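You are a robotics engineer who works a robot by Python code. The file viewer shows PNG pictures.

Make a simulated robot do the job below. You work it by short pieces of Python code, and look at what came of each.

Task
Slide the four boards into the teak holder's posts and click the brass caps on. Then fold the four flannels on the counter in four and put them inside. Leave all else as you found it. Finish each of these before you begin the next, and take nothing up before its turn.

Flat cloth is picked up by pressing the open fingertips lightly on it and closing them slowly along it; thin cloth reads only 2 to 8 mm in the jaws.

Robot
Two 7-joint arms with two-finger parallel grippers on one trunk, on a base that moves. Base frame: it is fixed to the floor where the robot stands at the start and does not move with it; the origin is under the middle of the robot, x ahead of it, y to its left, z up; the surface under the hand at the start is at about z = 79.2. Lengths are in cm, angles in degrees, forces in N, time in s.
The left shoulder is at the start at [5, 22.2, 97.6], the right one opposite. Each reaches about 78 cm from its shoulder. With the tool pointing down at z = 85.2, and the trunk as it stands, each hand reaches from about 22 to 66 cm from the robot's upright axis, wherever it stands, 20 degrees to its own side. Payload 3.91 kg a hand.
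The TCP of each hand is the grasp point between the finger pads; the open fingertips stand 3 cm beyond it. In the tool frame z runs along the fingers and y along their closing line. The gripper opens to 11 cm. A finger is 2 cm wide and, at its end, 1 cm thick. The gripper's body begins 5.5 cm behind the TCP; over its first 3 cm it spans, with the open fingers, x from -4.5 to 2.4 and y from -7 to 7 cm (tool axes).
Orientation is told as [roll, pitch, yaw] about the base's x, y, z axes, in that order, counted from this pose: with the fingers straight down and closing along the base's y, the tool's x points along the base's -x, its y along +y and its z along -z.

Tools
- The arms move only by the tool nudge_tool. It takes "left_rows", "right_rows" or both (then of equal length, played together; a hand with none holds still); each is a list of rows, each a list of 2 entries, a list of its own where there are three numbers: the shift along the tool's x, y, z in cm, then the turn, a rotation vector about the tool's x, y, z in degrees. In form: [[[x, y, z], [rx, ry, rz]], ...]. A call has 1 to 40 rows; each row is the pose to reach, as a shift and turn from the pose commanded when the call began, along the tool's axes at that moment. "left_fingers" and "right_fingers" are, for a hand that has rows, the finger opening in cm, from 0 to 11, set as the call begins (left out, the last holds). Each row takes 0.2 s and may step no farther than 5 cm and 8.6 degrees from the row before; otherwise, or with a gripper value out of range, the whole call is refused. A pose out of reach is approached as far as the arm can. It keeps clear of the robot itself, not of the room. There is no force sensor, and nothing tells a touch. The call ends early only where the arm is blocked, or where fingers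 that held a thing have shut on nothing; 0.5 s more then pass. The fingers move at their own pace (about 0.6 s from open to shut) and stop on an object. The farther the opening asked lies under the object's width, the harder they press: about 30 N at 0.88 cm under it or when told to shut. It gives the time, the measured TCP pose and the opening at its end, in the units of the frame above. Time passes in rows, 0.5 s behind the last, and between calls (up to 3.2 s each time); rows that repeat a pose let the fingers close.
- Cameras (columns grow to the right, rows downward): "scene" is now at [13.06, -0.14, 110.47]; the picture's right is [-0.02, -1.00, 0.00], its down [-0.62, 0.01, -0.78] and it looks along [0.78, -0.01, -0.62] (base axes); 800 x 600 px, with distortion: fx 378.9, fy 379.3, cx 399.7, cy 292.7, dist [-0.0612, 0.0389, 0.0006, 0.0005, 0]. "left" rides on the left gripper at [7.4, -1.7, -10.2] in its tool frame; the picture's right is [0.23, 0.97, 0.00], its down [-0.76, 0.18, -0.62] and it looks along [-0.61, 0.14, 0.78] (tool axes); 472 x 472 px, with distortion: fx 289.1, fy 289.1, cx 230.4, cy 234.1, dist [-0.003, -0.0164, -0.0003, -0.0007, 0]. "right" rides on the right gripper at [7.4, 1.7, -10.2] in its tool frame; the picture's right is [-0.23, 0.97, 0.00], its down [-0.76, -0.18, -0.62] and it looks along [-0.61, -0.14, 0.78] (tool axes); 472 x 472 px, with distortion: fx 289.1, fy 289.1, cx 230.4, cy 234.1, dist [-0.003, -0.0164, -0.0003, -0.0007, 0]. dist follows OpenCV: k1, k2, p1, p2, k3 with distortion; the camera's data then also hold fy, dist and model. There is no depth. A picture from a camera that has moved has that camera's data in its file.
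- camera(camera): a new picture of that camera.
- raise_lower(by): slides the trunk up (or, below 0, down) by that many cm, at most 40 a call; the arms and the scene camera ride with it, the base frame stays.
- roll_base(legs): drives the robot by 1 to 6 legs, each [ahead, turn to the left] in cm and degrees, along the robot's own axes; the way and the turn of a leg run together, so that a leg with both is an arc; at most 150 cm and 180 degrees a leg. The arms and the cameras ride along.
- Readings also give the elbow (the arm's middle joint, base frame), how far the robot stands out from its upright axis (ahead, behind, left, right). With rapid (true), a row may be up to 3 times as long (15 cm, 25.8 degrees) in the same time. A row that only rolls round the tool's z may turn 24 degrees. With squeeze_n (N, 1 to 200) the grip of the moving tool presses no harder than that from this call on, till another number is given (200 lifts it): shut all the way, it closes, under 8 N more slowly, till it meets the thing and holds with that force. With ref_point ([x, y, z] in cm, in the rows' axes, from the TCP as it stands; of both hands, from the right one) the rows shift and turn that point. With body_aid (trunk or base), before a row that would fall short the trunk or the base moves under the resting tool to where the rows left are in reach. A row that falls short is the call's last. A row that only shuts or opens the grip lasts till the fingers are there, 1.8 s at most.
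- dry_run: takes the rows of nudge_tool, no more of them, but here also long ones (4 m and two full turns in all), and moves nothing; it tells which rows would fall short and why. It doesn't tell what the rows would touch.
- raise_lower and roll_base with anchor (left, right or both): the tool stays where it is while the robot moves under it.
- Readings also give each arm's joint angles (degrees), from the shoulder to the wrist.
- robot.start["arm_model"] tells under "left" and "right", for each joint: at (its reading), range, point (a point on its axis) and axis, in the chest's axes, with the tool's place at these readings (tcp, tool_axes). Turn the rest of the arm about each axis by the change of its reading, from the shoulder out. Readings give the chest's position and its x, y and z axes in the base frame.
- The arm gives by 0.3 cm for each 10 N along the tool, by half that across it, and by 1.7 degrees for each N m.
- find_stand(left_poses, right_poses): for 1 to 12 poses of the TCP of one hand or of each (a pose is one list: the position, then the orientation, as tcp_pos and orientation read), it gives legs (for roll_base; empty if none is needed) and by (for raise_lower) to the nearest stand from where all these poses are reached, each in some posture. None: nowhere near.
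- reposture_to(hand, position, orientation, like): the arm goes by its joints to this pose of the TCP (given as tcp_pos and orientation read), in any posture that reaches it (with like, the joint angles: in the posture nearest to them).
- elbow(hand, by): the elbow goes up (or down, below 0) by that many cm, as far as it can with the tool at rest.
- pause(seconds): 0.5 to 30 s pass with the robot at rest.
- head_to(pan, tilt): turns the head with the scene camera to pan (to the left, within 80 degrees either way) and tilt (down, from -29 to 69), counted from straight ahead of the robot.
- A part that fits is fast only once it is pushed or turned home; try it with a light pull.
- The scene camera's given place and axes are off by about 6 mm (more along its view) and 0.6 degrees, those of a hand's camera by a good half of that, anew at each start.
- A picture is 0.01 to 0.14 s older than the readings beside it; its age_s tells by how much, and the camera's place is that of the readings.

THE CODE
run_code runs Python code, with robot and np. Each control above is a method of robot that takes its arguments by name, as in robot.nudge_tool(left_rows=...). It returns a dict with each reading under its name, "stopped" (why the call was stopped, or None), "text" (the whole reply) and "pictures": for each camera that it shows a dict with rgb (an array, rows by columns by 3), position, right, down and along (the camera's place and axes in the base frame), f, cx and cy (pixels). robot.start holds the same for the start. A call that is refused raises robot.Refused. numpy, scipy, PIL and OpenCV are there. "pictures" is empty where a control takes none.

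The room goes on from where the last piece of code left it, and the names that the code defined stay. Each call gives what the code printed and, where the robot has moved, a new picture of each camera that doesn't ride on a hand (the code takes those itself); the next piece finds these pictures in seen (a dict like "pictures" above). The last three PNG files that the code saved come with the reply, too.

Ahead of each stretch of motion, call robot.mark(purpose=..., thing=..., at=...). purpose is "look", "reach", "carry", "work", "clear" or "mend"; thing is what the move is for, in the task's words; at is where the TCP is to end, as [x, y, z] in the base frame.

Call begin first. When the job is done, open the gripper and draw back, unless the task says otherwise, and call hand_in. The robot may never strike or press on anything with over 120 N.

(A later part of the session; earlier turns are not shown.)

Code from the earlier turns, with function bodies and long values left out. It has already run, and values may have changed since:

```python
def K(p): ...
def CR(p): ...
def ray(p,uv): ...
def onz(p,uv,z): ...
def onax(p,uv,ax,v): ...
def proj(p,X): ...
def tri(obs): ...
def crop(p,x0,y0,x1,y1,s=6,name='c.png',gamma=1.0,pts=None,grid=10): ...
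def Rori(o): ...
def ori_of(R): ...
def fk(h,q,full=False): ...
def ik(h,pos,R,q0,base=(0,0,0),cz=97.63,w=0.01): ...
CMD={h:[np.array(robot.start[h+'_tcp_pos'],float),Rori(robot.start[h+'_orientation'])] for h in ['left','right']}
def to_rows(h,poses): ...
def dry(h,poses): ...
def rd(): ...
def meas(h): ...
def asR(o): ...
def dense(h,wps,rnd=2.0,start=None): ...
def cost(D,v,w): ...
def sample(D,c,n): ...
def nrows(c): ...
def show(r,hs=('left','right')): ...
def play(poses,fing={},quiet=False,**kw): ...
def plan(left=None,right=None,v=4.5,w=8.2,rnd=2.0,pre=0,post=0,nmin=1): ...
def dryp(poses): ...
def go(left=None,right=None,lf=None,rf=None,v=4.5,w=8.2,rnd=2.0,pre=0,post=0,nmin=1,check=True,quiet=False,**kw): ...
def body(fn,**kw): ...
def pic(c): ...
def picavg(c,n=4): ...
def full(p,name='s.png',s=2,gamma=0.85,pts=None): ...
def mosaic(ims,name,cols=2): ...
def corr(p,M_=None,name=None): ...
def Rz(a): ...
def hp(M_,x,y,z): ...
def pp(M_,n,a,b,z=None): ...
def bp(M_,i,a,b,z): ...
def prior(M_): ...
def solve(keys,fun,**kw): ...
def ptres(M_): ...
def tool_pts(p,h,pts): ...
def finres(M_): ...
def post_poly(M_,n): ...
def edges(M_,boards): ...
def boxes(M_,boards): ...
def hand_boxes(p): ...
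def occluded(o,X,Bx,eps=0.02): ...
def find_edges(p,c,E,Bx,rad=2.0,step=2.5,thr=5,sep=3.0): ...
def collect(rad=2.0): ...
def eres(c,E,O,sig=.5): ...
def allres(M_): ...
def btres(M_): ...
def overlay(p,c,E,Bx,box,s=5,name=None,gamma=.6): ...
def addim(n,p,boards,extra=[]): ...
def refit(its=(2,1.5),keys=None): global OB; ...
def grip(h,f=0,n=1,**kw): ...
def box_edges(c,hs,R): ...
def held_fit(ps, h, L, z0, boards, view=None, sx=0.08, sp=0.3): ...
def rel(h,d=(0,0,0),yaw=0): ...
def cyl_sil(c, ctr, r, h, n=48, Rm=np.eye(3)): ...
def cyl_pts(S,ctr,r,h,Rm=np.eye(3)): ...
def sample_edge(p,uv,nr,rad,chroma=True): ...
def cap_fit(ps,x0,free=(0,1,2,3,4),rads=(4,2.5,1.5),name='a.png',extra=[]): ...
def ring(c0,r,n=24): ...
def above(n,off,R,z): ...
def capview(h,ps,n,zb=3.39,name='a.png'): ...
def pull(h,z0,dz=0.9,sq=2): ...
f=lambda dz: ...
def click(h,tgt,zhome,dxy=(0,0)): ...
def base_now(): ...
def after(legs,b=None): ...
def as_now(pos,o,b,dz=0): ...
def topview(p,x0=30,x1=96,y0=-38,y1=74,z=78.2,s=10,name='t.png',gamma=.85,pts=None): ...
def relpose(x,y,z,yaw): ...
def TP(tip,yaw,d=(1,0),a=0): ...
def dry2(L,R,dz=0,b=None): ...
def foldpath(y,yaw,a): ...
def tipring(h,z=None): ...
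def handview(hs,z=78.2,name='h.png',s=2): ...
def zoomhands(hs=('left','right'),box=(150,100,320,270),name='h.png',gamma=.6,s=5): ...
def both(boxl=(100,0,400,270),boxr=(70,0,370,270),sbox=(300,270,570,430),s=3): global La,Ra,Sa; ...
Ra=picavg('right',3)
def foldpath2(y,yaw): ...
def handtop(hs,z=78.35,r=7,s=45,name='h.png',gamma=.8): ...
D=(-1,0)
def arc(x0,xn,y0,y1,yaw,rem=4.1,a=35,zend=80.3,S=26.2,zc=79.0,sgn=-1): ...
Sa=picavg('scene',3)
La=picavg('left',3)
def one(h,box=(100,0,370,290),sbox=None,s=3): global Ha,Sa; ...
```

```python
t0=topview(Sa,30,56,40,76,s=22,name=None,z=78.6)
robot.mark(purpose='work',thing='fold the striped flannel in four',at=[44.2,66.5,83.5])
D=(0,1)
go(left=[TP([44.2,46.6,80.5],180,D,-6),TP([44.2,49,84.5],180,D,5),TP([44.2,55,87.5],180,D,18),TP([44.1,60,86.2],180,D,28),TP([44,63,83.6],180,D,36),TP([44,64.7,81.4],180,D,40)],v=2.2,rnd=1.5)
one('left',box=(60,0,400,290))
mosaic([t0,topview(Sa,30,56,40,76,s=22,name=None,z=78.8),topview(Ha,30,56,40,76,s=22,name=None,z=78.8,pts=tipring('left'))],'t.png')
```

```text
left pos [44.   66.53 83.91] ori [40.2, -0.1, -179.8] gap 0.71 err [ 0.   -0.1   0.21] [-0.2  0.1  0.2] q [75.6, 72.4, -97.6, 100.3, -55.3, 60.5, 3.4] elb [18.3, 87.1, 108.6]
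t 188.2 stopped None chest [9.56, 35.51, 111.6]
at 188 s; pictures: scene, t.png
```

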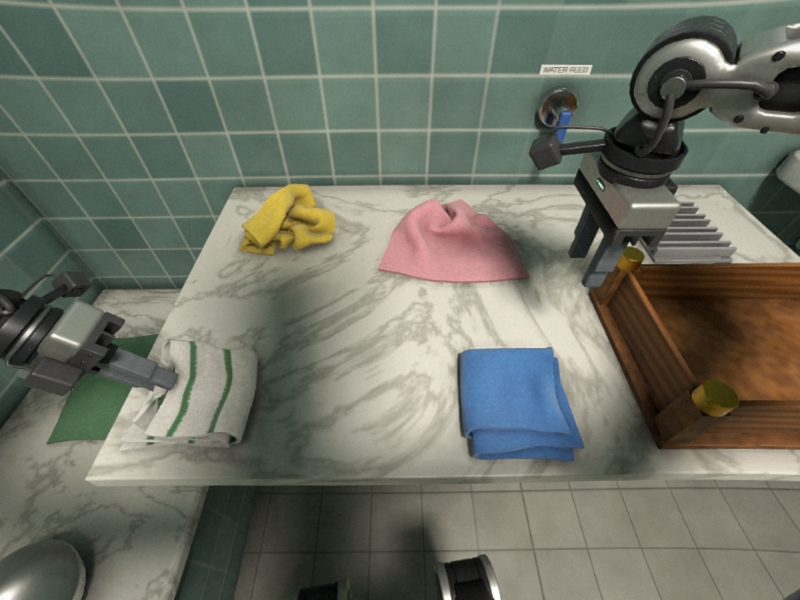

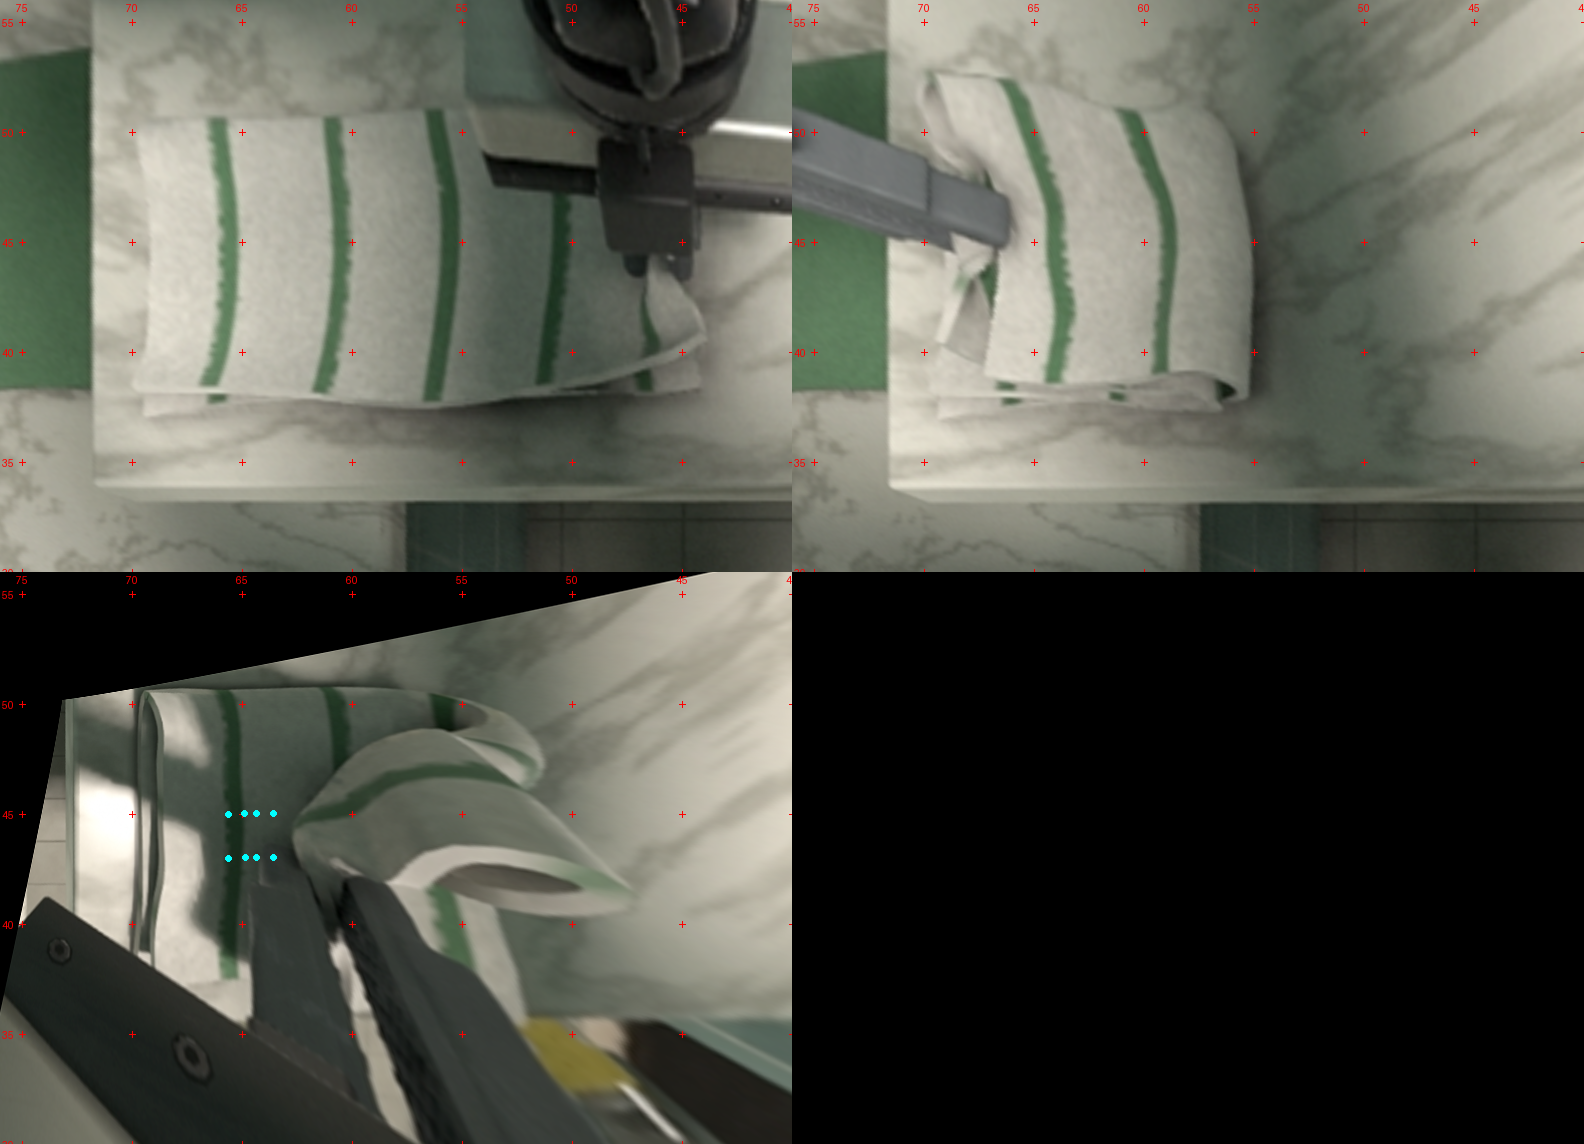

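```python
go(left=[TP([43.9,66.9,81.0],180,D,40)],v=1)
grip('left',4,squeeze_n=200)
one('left',box=(60,0,400,290))
```

```text
left pos [43.89 68.74 83.47] ori [40.2, 0.0, -179.8] gap 0.71 err [-0.01 -0.09  0.17] [-0.2 -0.   0.2] q [74.6, 73.4, -97.1, 97.0, -53.6, 62.7, -0.9] elb [17.7, 87.2, 108.6]
t 189.2 stopped None chest [9.56, 35.52, 111.6]
left pos [43.89 68.74 83.48] ori [40.2, 0.0, -179.8] gap 4.01 err [-0.01 -0.09  0.18] [-0.2 -0.   0.2] q [74.6, 73.4, -97.1, 97.0, -53.6, 62.7, -0.9] elb [17.7, 87.2, 108.6]
t 189.7 stopped None chest [9.56, 35.51, 111.6]
at 190 s; pictures: scene
```

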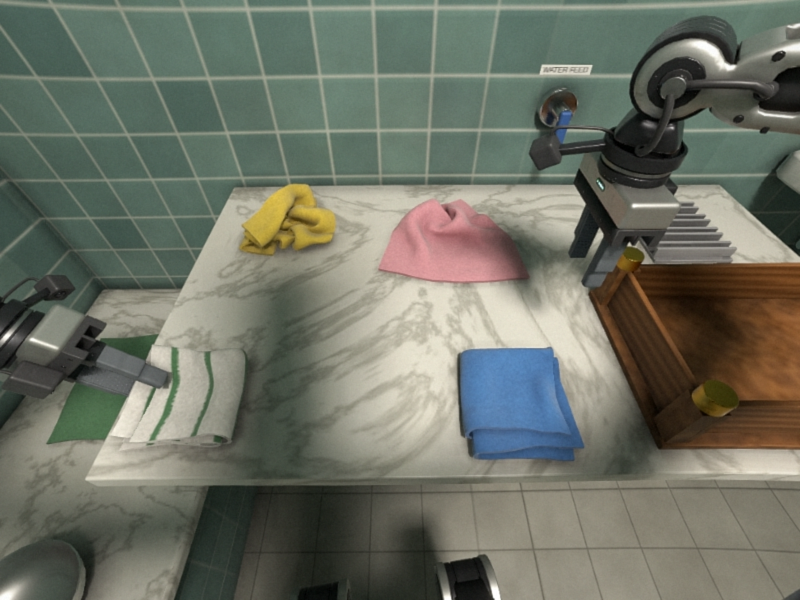

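```python
robot.mark(purpose='clear',thing='striped flannel',at=[44,71,88])
go(left=[TP([43.9,70.8,81.0],180,D,25),TP([45,70.5,86],172,D,12),TP([58,50,90],100)],right=[(CMD['right'][0],None),TP([57,19,90],-84)],lf=3.6,rf=3.6,v=3.5,rnd=1.5)
robot.mark(purpose='reach',thing='pink flannel, near corners',at=[68.5,38,81.2])
body('roll_base',legs=[[7.5,-7.6]])
Sa=picavg('scene',3)
topview(Sa,30,96,5,76,s=18,z=78.35)
```

```text
left pos [57.99 50.03 93.29] ori [0.1, 0.3, 100.3] gap 3.6 err [-0.01  0.03  0.29] [-0.31  0.05  0.3 ] q [95.9, 21.9, -96.9, 80.9, -83.7, 86.1, -28.9] elb [38.3, 71.1, 114.01]
right pos [56.94 18.99 93.18] ori [-0.1, 0.1, -83.8] gap 3.55 err [-0.06 -0.01  0.18] [0.09 0.11 0.2 ] q [101.7, 50.0, -103.7, 102.4, -83.5, 83.9, -37.5] elb [40.4, -4.5, 115.0]
t 193.3 stopped None chest [9.55, 35.53, 111.3]
left pos [67.   43.9  93.29] ori [0.2, 0.2, 92.6] gap 3.6 err [-0.01  0.03  0.29] [-0.3   0.09  0.3 ] q [95.9, 21.8, -96.9, 80.8, -83.6, 86.2, -29.0] elb [50.3, 67.4, 114.0]
right pos [61.81 13.3  93.16] ori [0.1, 0.0, -91.4] gap 3.55 err [-0.06 -0.    0.18] [0.1 0.1 0.2] q [101.7, 50.1, -103.7, 102.6, -83.7, 83.8, -37.3] elb [42.3, -7.8, 115.0]
t 194.6 stopped None chest [17.06, 35.96, 111.3]
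[17.16, 36.14, -0.2] [1.0, 0.0003, -0.0003] [56.0, 29.0, 38.0, 51.0]
at 195 s; pictures: scene, t.png
```

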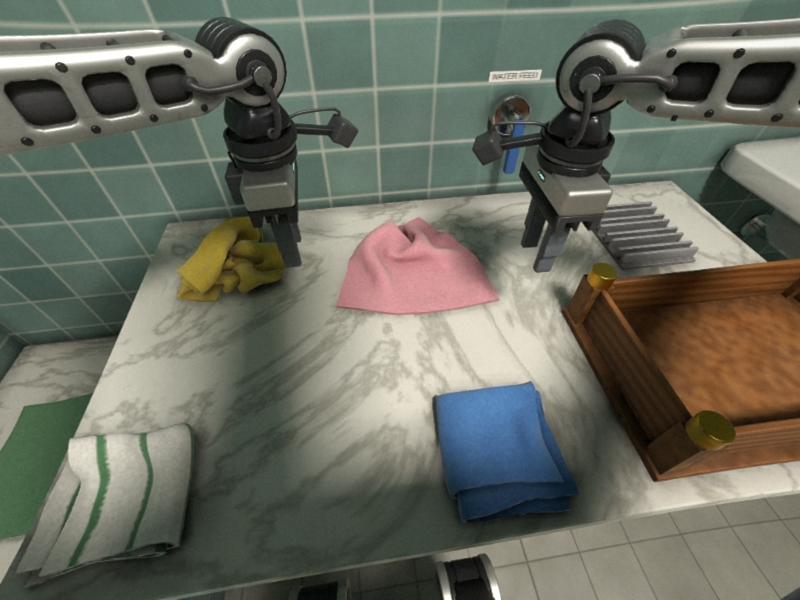

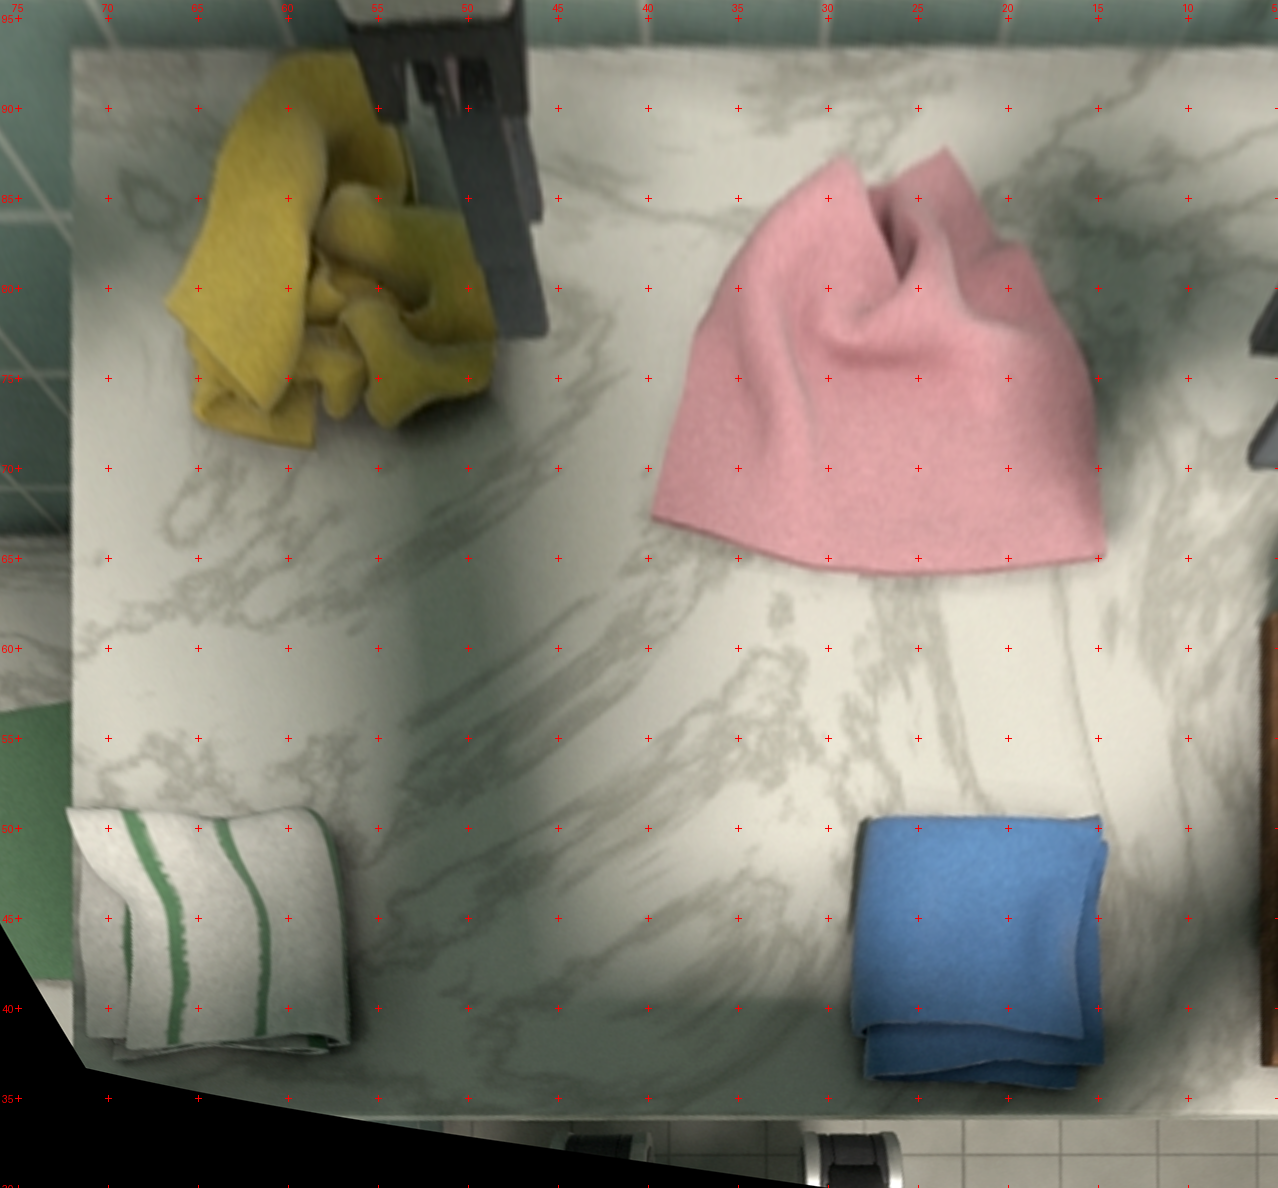

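```python
nl=np.array([.95,-.31]);nr=np.array([.99,.12])
go(left=[TP([68.2,37.5,84],72,-nl,5),TP([68.2,37.4,80.2],72,-nl,5)],right=[TP([66.45,16.6,84],-83,-nr,5),TP([66.45,16.65,80.2],-83,-nr,5)],v=3,rnd=2)
handtop(['left','right'])
```

```text
left pos [67.95 37.4  83.51] ori [-4.8, 0.2, 72.3] gap 3.6 err [-0.   -0.08  0.32] [-0.12  0.25  0.3 ] q [85.8, 10.8, -101.1, 72.4, -93.7, 73.9, -44.8] elb [51.6, 61.8, 108.7]
right pos [66.06 16.68 83.38] ori [4.7, 0.3, -83.0] gap 3.55 err [-0.13  0.06  0.19] [0.27 0.34 0.  ] q [89.5, 40.5, -106.2, 92.2, -94.4, 70.0, -44.0] elb [45.9, -4.1, 110.5]
t 196.2 stopped None chest [17.07, 35.98, 111.3]
at 196 s; pictures: scene, h.png
```

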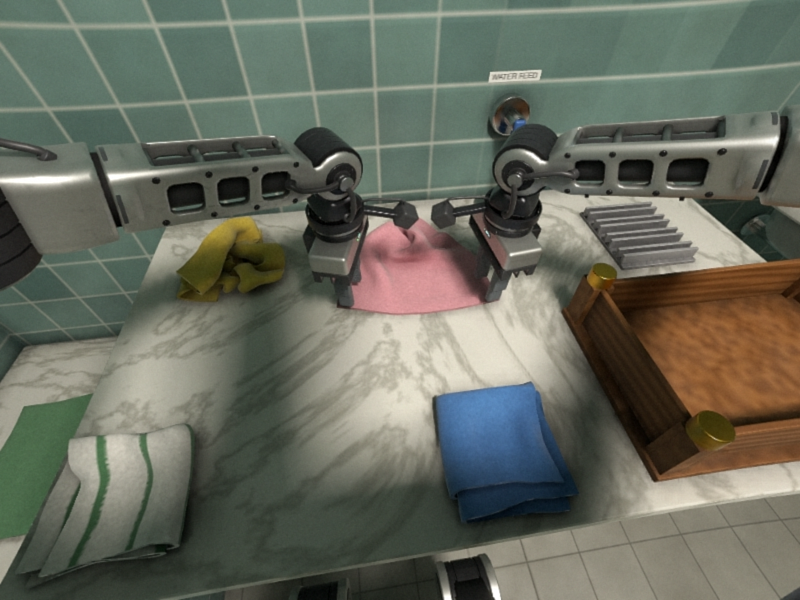

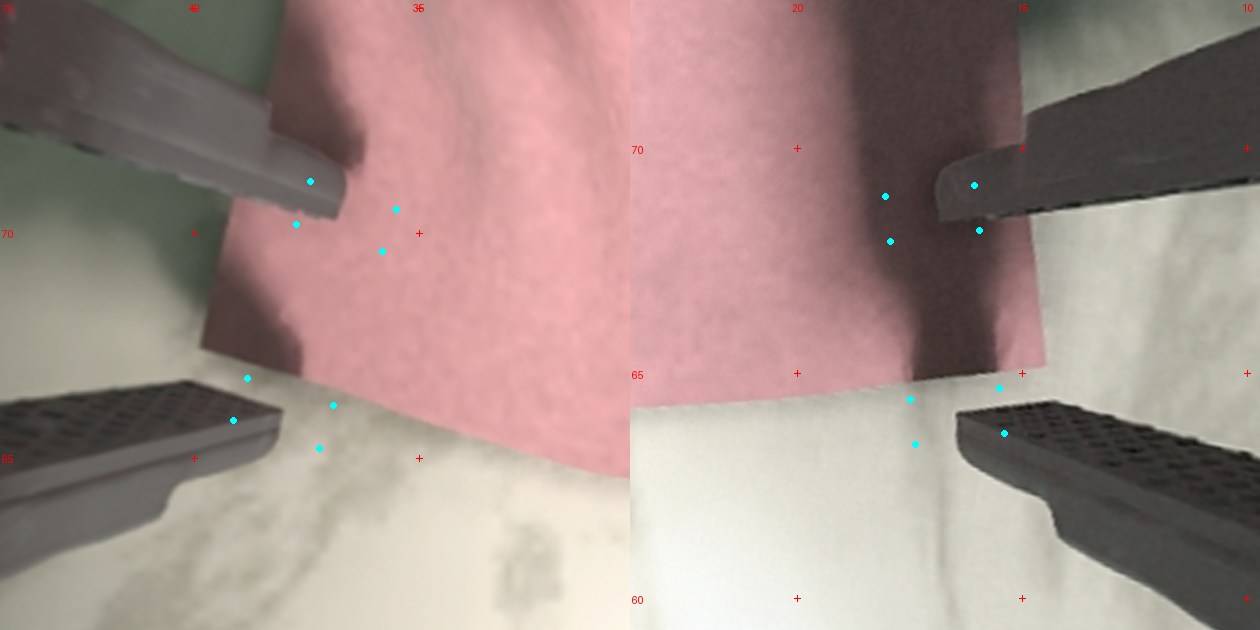

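```python
go(left=[TP([68.3,37.45,77.8],72,-nl,5)],right=[TP([66.6,16.55,77.88],-83,-nr,5)],v=1.2)
play({h:[tuple(CMD[h])] for h in CMD},{'left':0,'right':0},squeeze_n=20)
g=[rd()[h+'_finger_gap'] for h in('left','right')]
if min(g)>0.2:
    robot.mark(purpose='work',thing='lift the pink flannel to open it out',at=[60,38,107])
    go(left=[TP([68,37.6,81],76,-nl,3),TP([65,38.0,93],88),TP([60,38.1,104],90)],right=[TP([66.5,16.5,81],-84,-nr,3),TP([64.5,16.2,93],-89),TP([60,16.2,104],-90)],v=3.2,rnd=3)
    Sa=picavg('scene',3); crop(Sa,250,80,600,420,4,'s.png',gamma=.8,grid=20)
```

```text
left pos [68.08 37.51 81.21] ori [-4.9, 0.2, 72.3] gap 3.62 err [ 0.03 -0.02  0.42] [-0.15  0.15  0.3 ] q [83.4, 10.1, -102.2, 70.5, -95.2, 71.7, -45.5] elb [51.5, 61.5, 107.5]
right pos [66.24 16.58 81.23] ori [4.8, 0.3, -83.1] gap 3.55 err [-0.1   0.06  0.36] [ 0.28  0.24 -0.1 ] q [87.0, 39.7, -106.8, 90.3, -95.9, 67.6, -44.3] elb [46.1, -3.8, 109.5]
t 197.3 stopped None chest [17.03, 35.99, 111.32]
left pos [68.14 37.46 81.31] ori [-5.2, 0.3, 72.3] gap 0.42 err [ 0.09 -0.07  0.52] [-0.34 -0.1   0.3 ] q [83.5, 10.2, -102.1, 70.6, -95.3, 71.5, -45.3] elb [51.5, 61.5, 107.5]
right pos [66.31 16.59 81.32] ori [5.1, 0.3, -82.8] gap 0.48 err [-0.03  0.07  0.45] [ 0.32 -0.06  0.2 ] q [87.0, 39.7, -106.7, 90.3, -96.1, 67.6, -44.6] elb [46.1, -3.8, 109.5]
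t 198.9 stopped None chest [17.02, 35.99, 111.3]
left pos [ 60.02  38.19 107.38] ori [-0.2, 0.5, 90.0] gap 0.46 err [0.02 0.09 0.38] [-0.5 -0.2  0. ] q [109.4, 16.5, -86.8, 86.6, -71.8, 99.0, -17.7] elb [49.5, 64.7, 121.0]
right pos [ 59.95  16.14 107.23] ori [0.0, 0.2, -89.6] gap 0.46 err [-0.05 -0.06  0.23] [0.2 0.  0.4] q [115.6, 45.5, -95.3, 99.8, -70.0, 99.5, -35.2] elb [42.3, -6.1, 120.7]
t 201.6 stopped None chest [17.08, 35.98, 111.25]
at 202 s; pictures: scene, s.png
```

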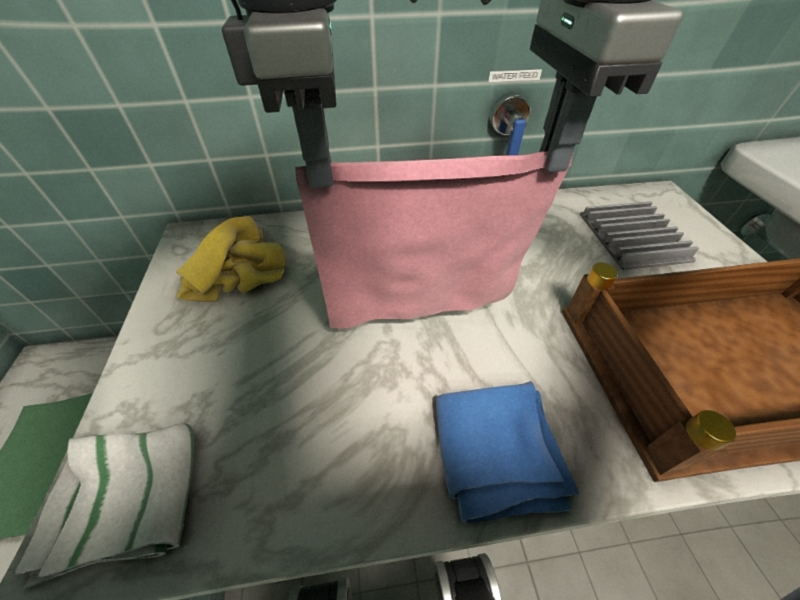

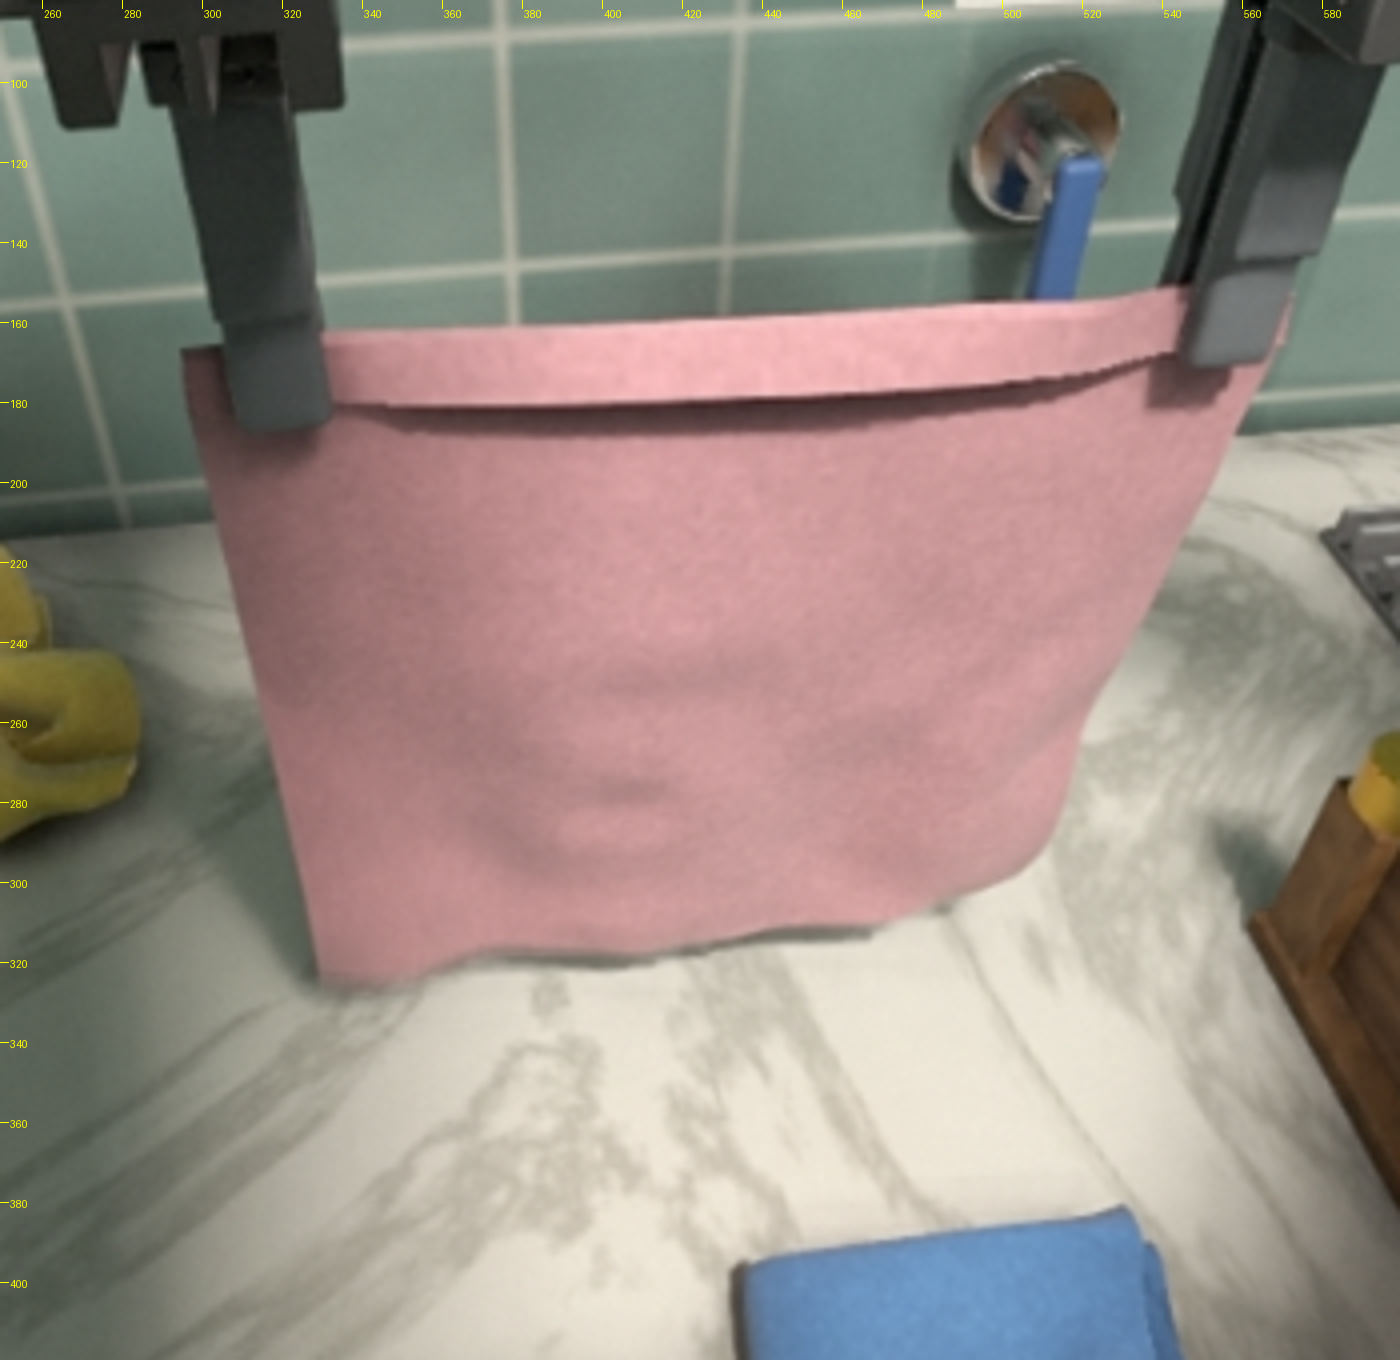

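```python
c=corr(Sa)
for uv in [(329,323),(375,317),(420,315),(467,311),(510,295),(523,255),(295,167),(572,153)]: print(uv,onax(c,uv,0,60))
both(boxl=(0,0,472,300),boxr=(0,0,472,300),sbox=None,s=2)
```

```text
(329, 323) [60.   40.3  83.59]
(375, 317) [60.   34.26 83.76]
(420, 315) [60.   28.23 83.1 ]
(467, 311) [60.   21.7  82.79]
(510, 295) [60.   16.08 85.17]
(523, 255) [60.   16.05 92.35]
(295, 167) [ 60.    40.19 105.88]
(572, 153) [ 60.    14.28 105.28]
at 205 s; pictures: h.png
```

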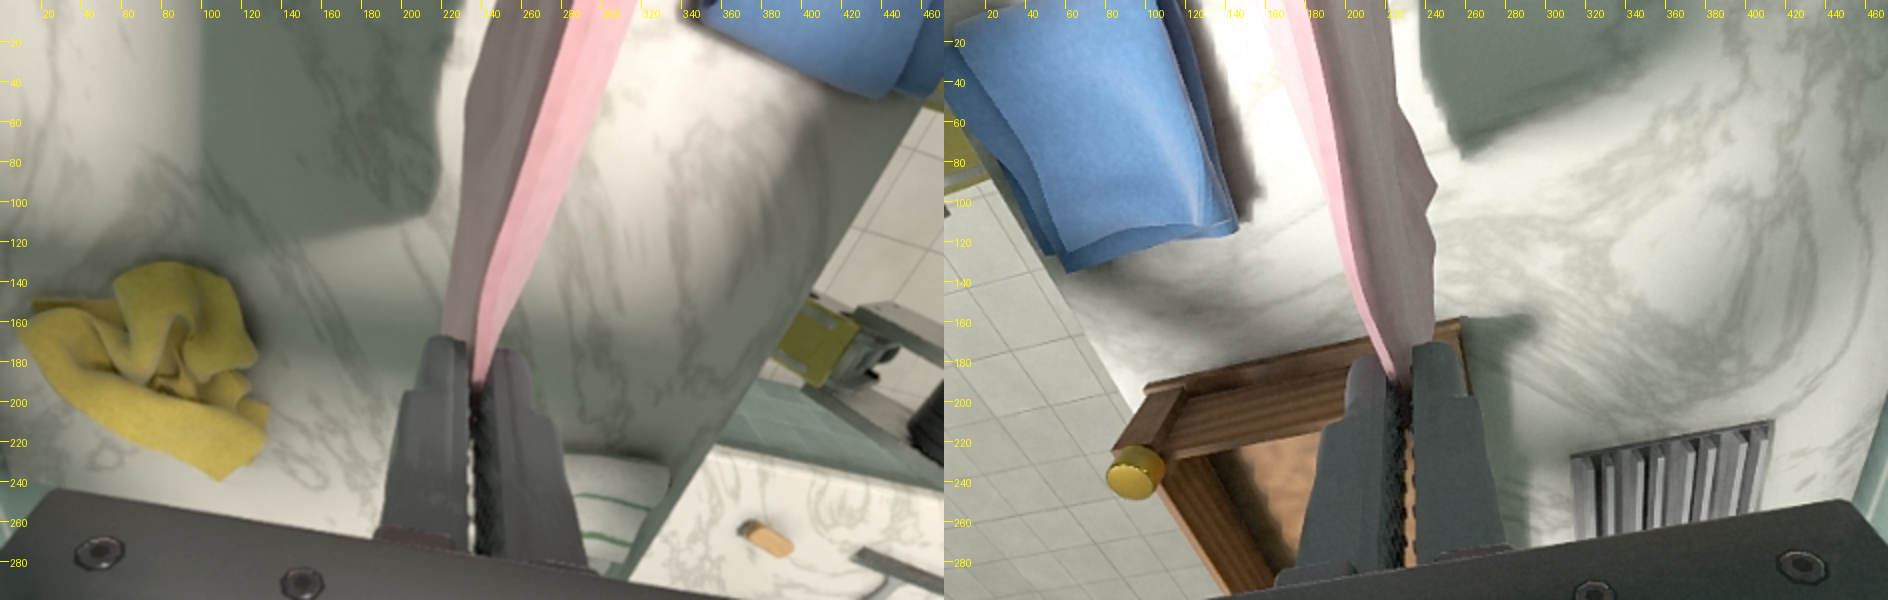

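```python
robot.mark(purpose='work',thing='lay and fold the pink flannel in half',at=[54,38,93])
go(left=[TP([67.5,38.1,103.5],90),TP([66,38.1,100.8],90),TP([54,38.1,90],90)],right=[TP([67.5,16.2,103.6],-90),TP([66,16.2,100.9],-90),TP([54,16.2,90.1],-90)],v=1.8,rnd=1.5)
both(boxl=(0,0,472,300),boxr=(0,0,472,300),sbox=None,s=2)
mosaic([topview(La,45,75,8,46,s=20,name=None,z=78.4),topview(Ra,45,75,8,46,s=20,name=None,z=78.4)],'t.png')
```

```text
left pos [54.01 38.03 93.29] ori [0.1, 0.4, 90.3] gap 0.46 err [ 0.01 -0.07  0.29] [-0.4  0.1  0.3] q [96.4, 20.5, -95.1, 107.8, -85.0, 85.0, -2.8] elb [50.5, 66.7, 114.4]
right pos [53.94 16.17 93.31] ori [0.0, 0.2, -89.6] gap 0.46 err [-0.06 -0.03  0.21] [0.2 0.  0.4] q [102.2, 54.5, -102.2, 121.8, -85.1, 84.2, -24.1] elb [40.6, -9.4, 115.0]
t 208.8 stopped None chest [17.08, 35.98, 111.39]
at 209 s; pictures: scene, h.png, t.png
```

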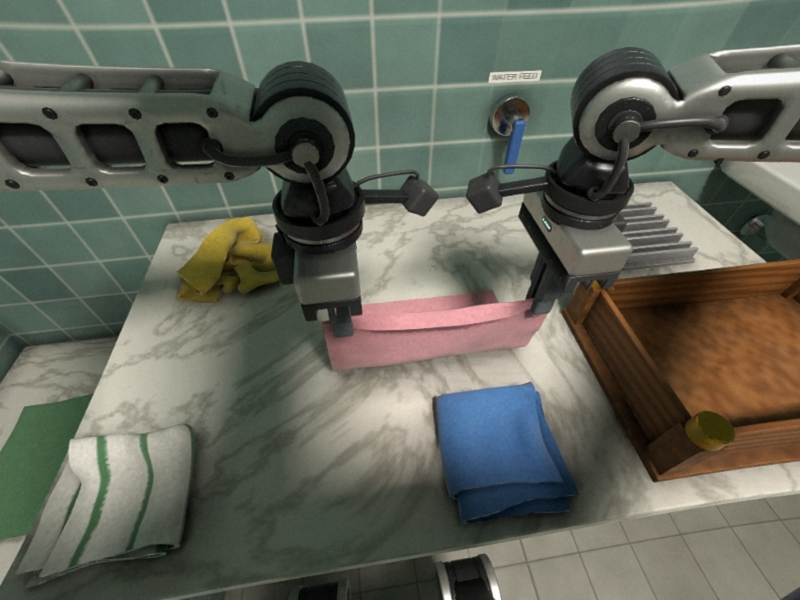

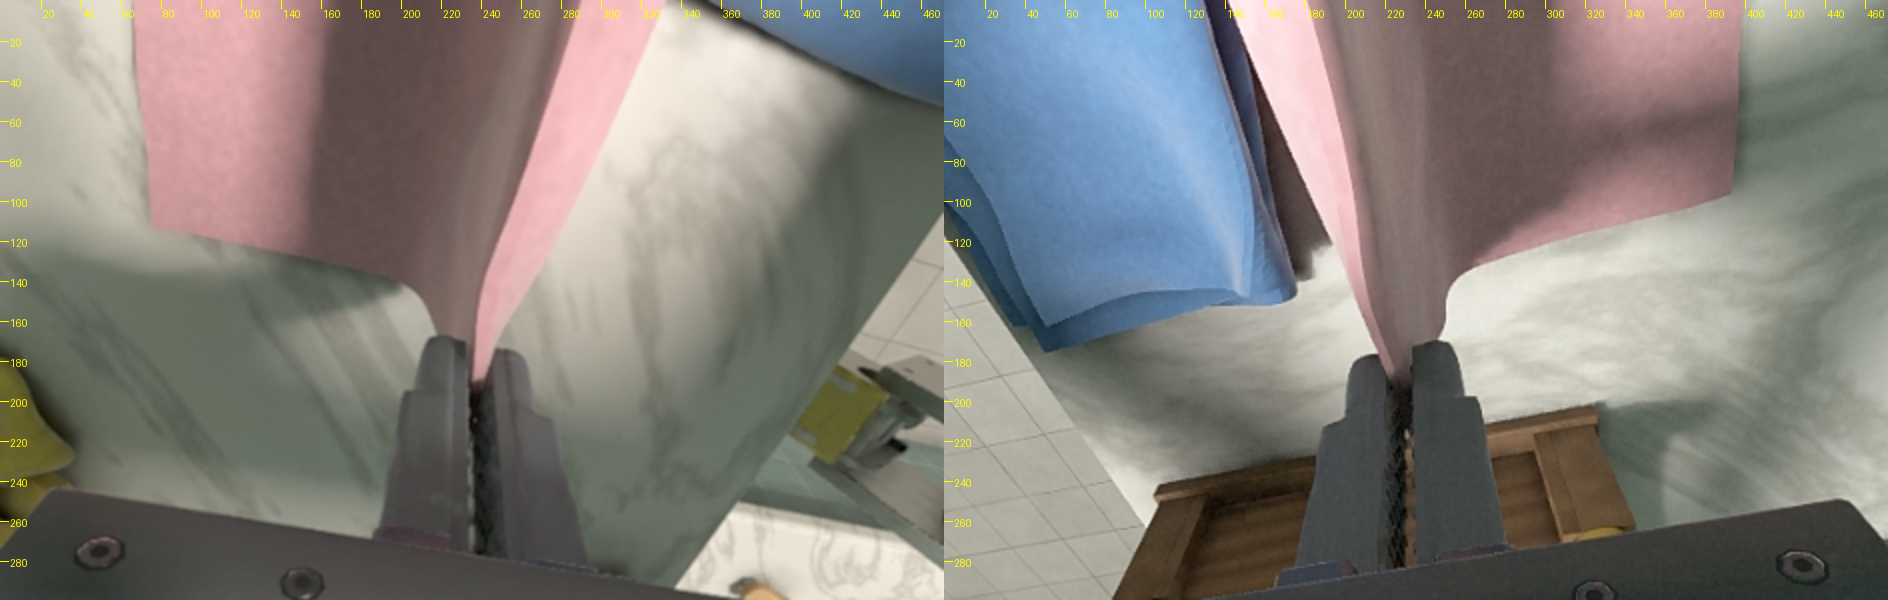

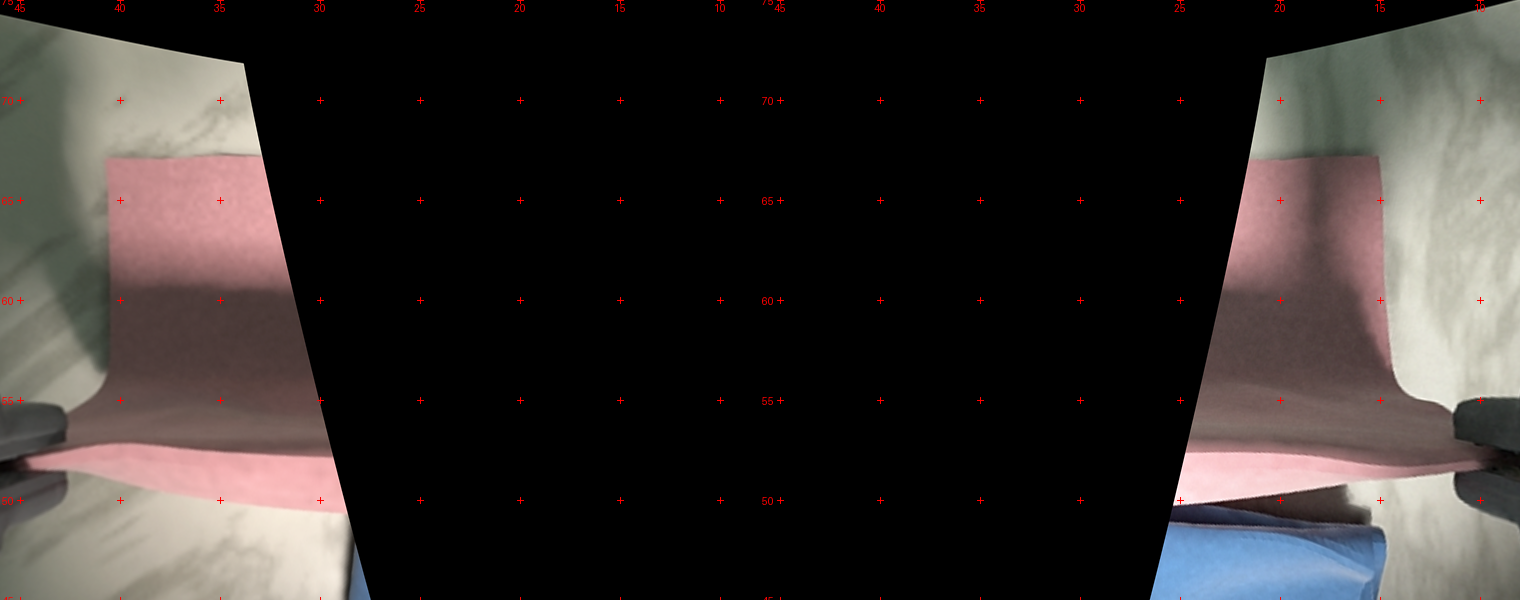

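```python
D=(1,0)
def arc2(y0,y1,yaw,dz=0): return [TP([57,y0*.7+y1*.3,87+dz],yaw,D,12),TP([61.2,y0*.2+y1*.8,83+dz],yaw,D,24),TP([63.4,y1,79.9+dz],yaw,D,28)]
go(left=arc2(38.1,38.7,90),right=arc2(16.2,16.8,-90,.1),v=1.8,rnd=2)
both(boxl=(0,0,472,300),boxr=(0,0,472,300),sbox=None,s=2)
mosaic([topview(La,45,75,8,46,s=20,name=None,z=78.7),topview(Sa,45,75,8,46,s=20,name=None,z=78.7)],'t.png')
```

```text
left pos [64.78 38.65 82.83] ori [27.9, 0.3, 90.3] gap 0.46 err [-0.03 -0.05  0.28] [-0.3 -0.1  0.3] q [80.2, -0.6, -98.2, 40.3, -71.6, 98.3, -48.9] elb [51.3, 55.9, 105.9]
right pos [64.71 16.83 82.83] ori [-28.0, 0.3, -89.7] gap 0.44 err [-0.1   0.03  0.18] [0.3 0.  0.3] q [85.0, 24.7, -106.1, 59.0, -69.0, 95.6, -58.0] elb [49.8, 3.1, 108.3]
t 211.5 stopped None chest [17.07, 35.98, 111.24]
at 212 s; pictures: scene, h.png, t.png
```

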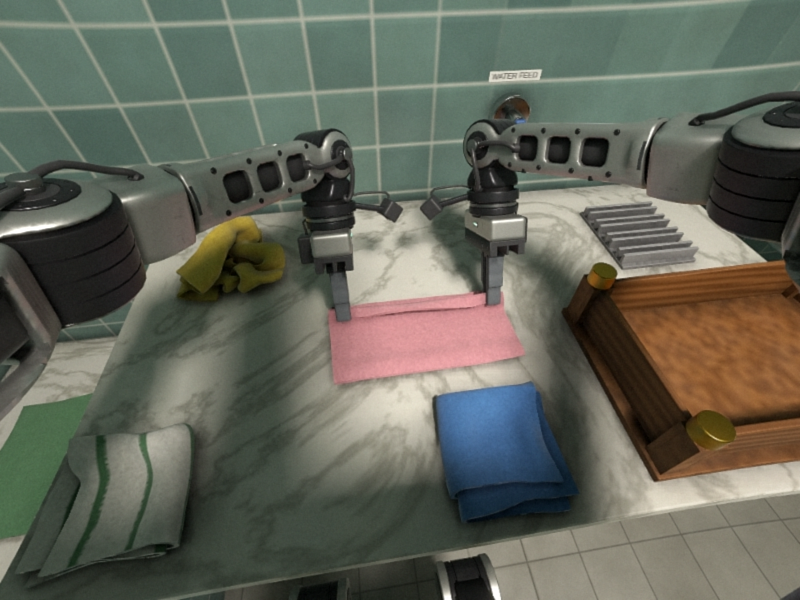

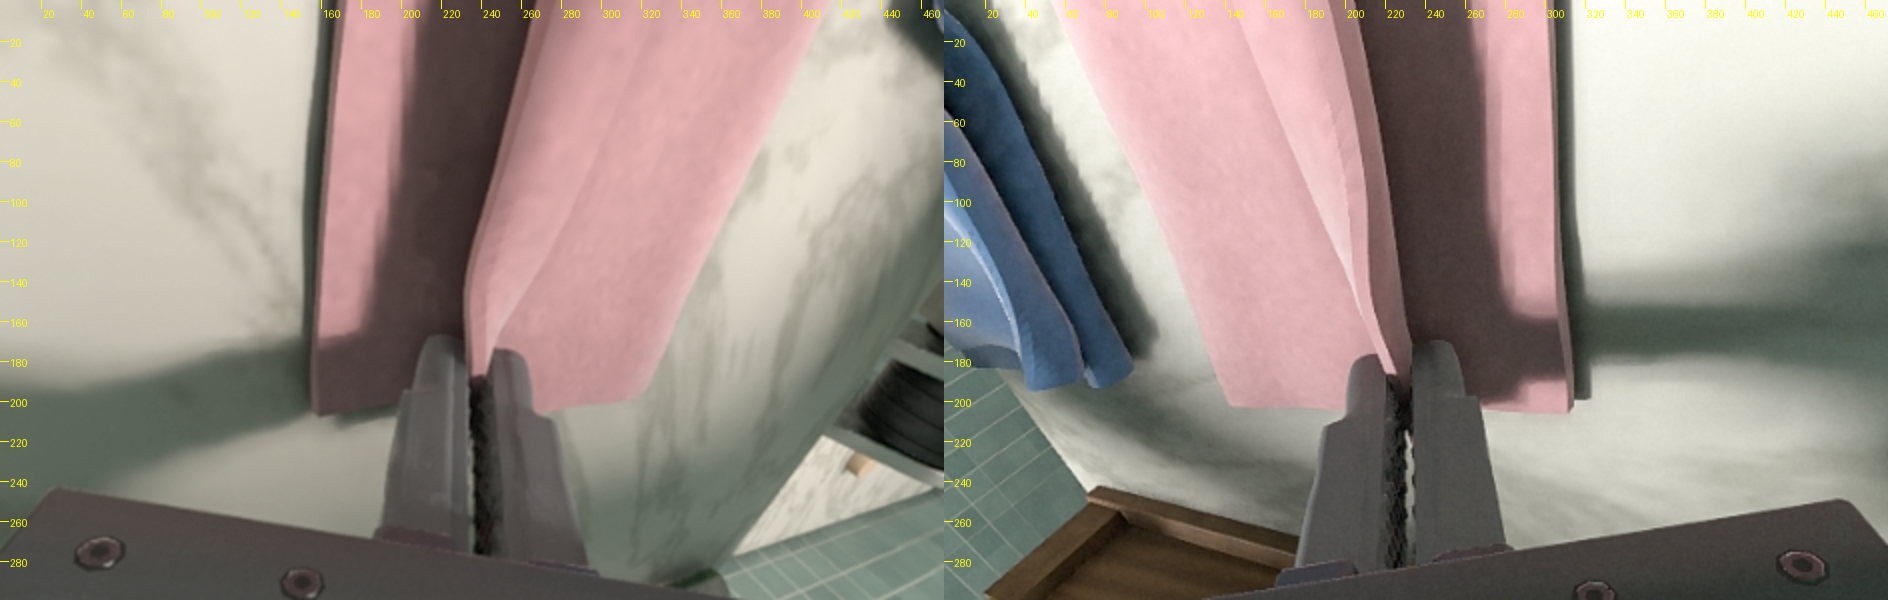

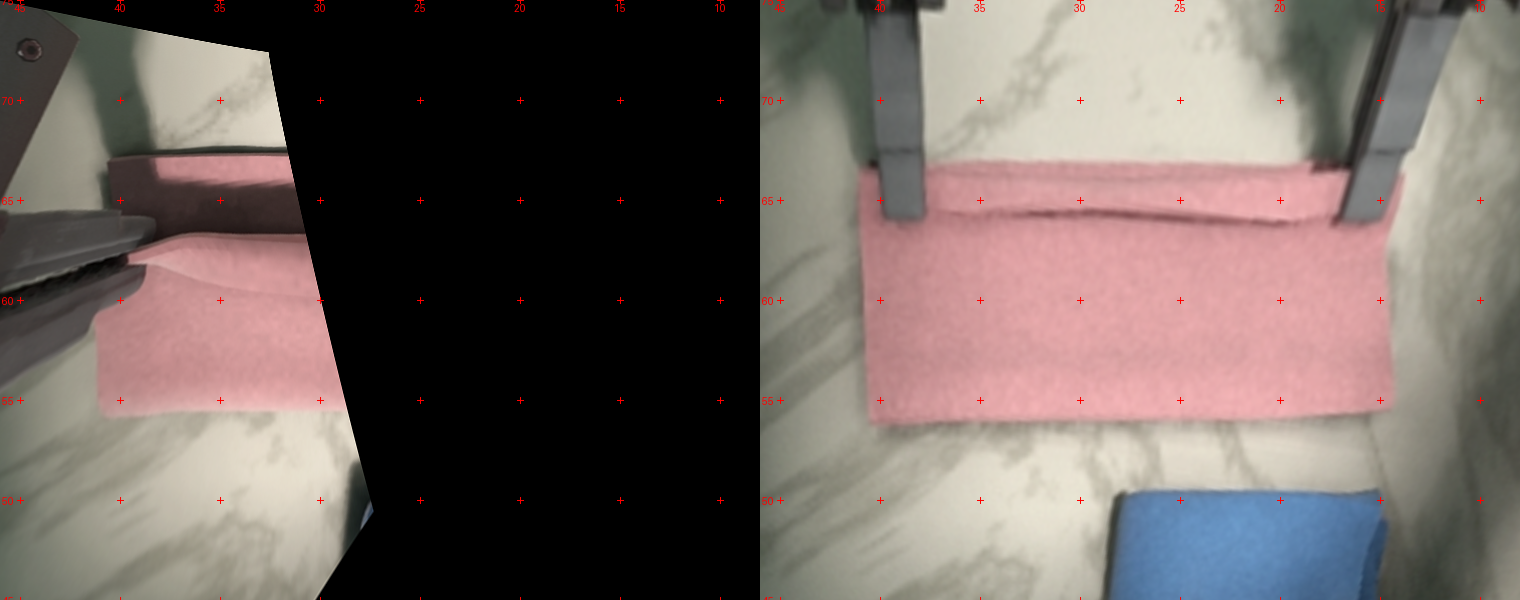

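```python
robot.mark(purpose='clear',thing='pink flannel',at=[68,38.7,86])
play({h:[tuple(CMD[h])] for h in CMD},{'left':4,'right':4},squeeze_n=200,quiet=True)
both(boxl=(100,0,400,290),boxr=(70,0,370,290),sbox=None,s=2)
```

```text
at 212 s; pictures: scene, h.png
```

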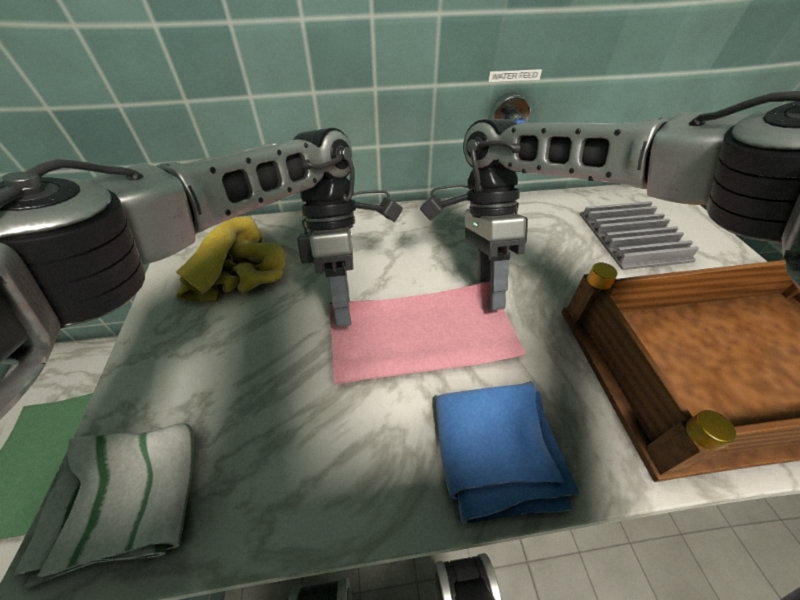

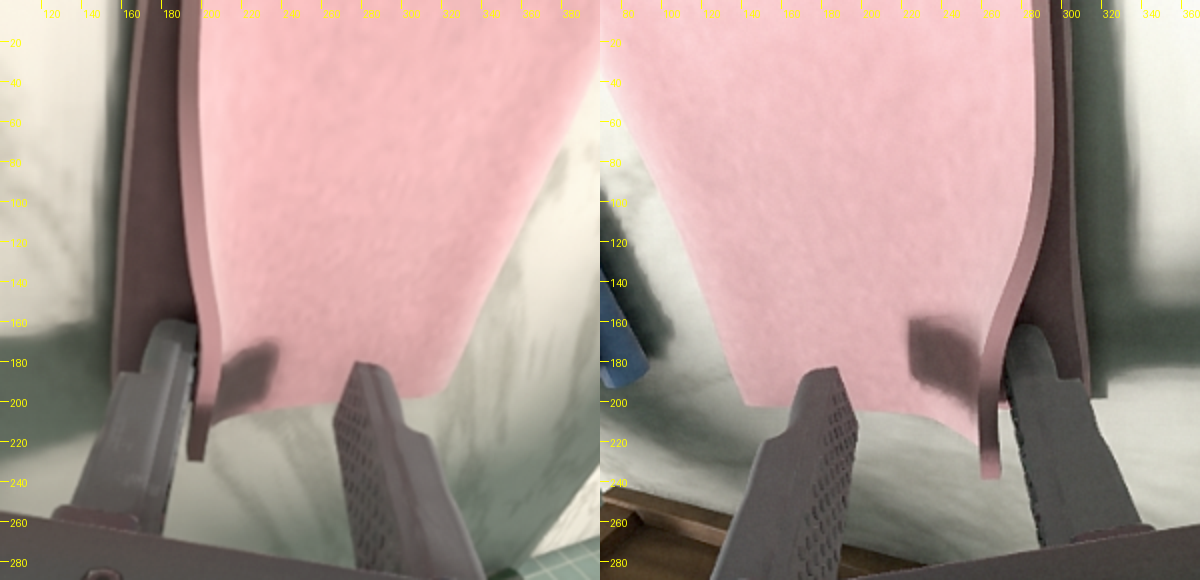

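```python
go(left=[TP([66.8,38.7,79.9],90,D,12),TP([66.8,39.3,84],88,D,4)],right=[TP([66.8,16.8,80.0],-90,D,12),TP([66.6,17,84],-93,D,4)],v=1.6,rnd=1,quiet=True)
robot.mark(purpose='reach',thing='pink flannel, left end of the strip',at=[60.7,38.8,81.5])
go(left=[TP([70,55,92],50),TP([73,62,93],15)],right=[TP([63,27,86],-140),TP([60.7,38.3,85],-175),TP([60.7,38.7,82],-180,(0,1),6)],lf=5,rf=4.2,rnd=3)
Sa=picavg('scene',3);Ra=picavg('right',3);Ly3=picavg('left',6)
mosaic([topview(Sa,48,74,10,46,s=22,name=None,z=78.6),topview(Ra,48,74,22,48,s=22,name=None,z=78.6,pts=tipring('right'))],'t.png')
crop(Ly3,40,40,400,300,4,'l.png',gamma=.8,grid=20)
```

```text
left pos [72.92 62.11 96.16] ori [-0.3, 0.3, 15.4] gap 4.96 err [-0.08  0.11  0.16] [-0.37  0.21  0.4 ] q [96.8, 37.0, -94.6, 66.3, -84.5, 91.7, -135.4] elb [46.9, 74.5, 114.1]
right pos [60.52 39.08 85.21] ori [5.9, -0.2, -179.8] gap 4.05 err [-0.18  0.07  0.23] [0.1 0.2 0.2] q [94.6, 1.2, -110.1, 79.0, -82.6, 77.1, 75.7] elb [51.8, 15.0, 113.0]
t 216.8 stopped None chest [17.07, 35.98, 111.32]
at 217 s; pictures: scene, t.png, l.png
```

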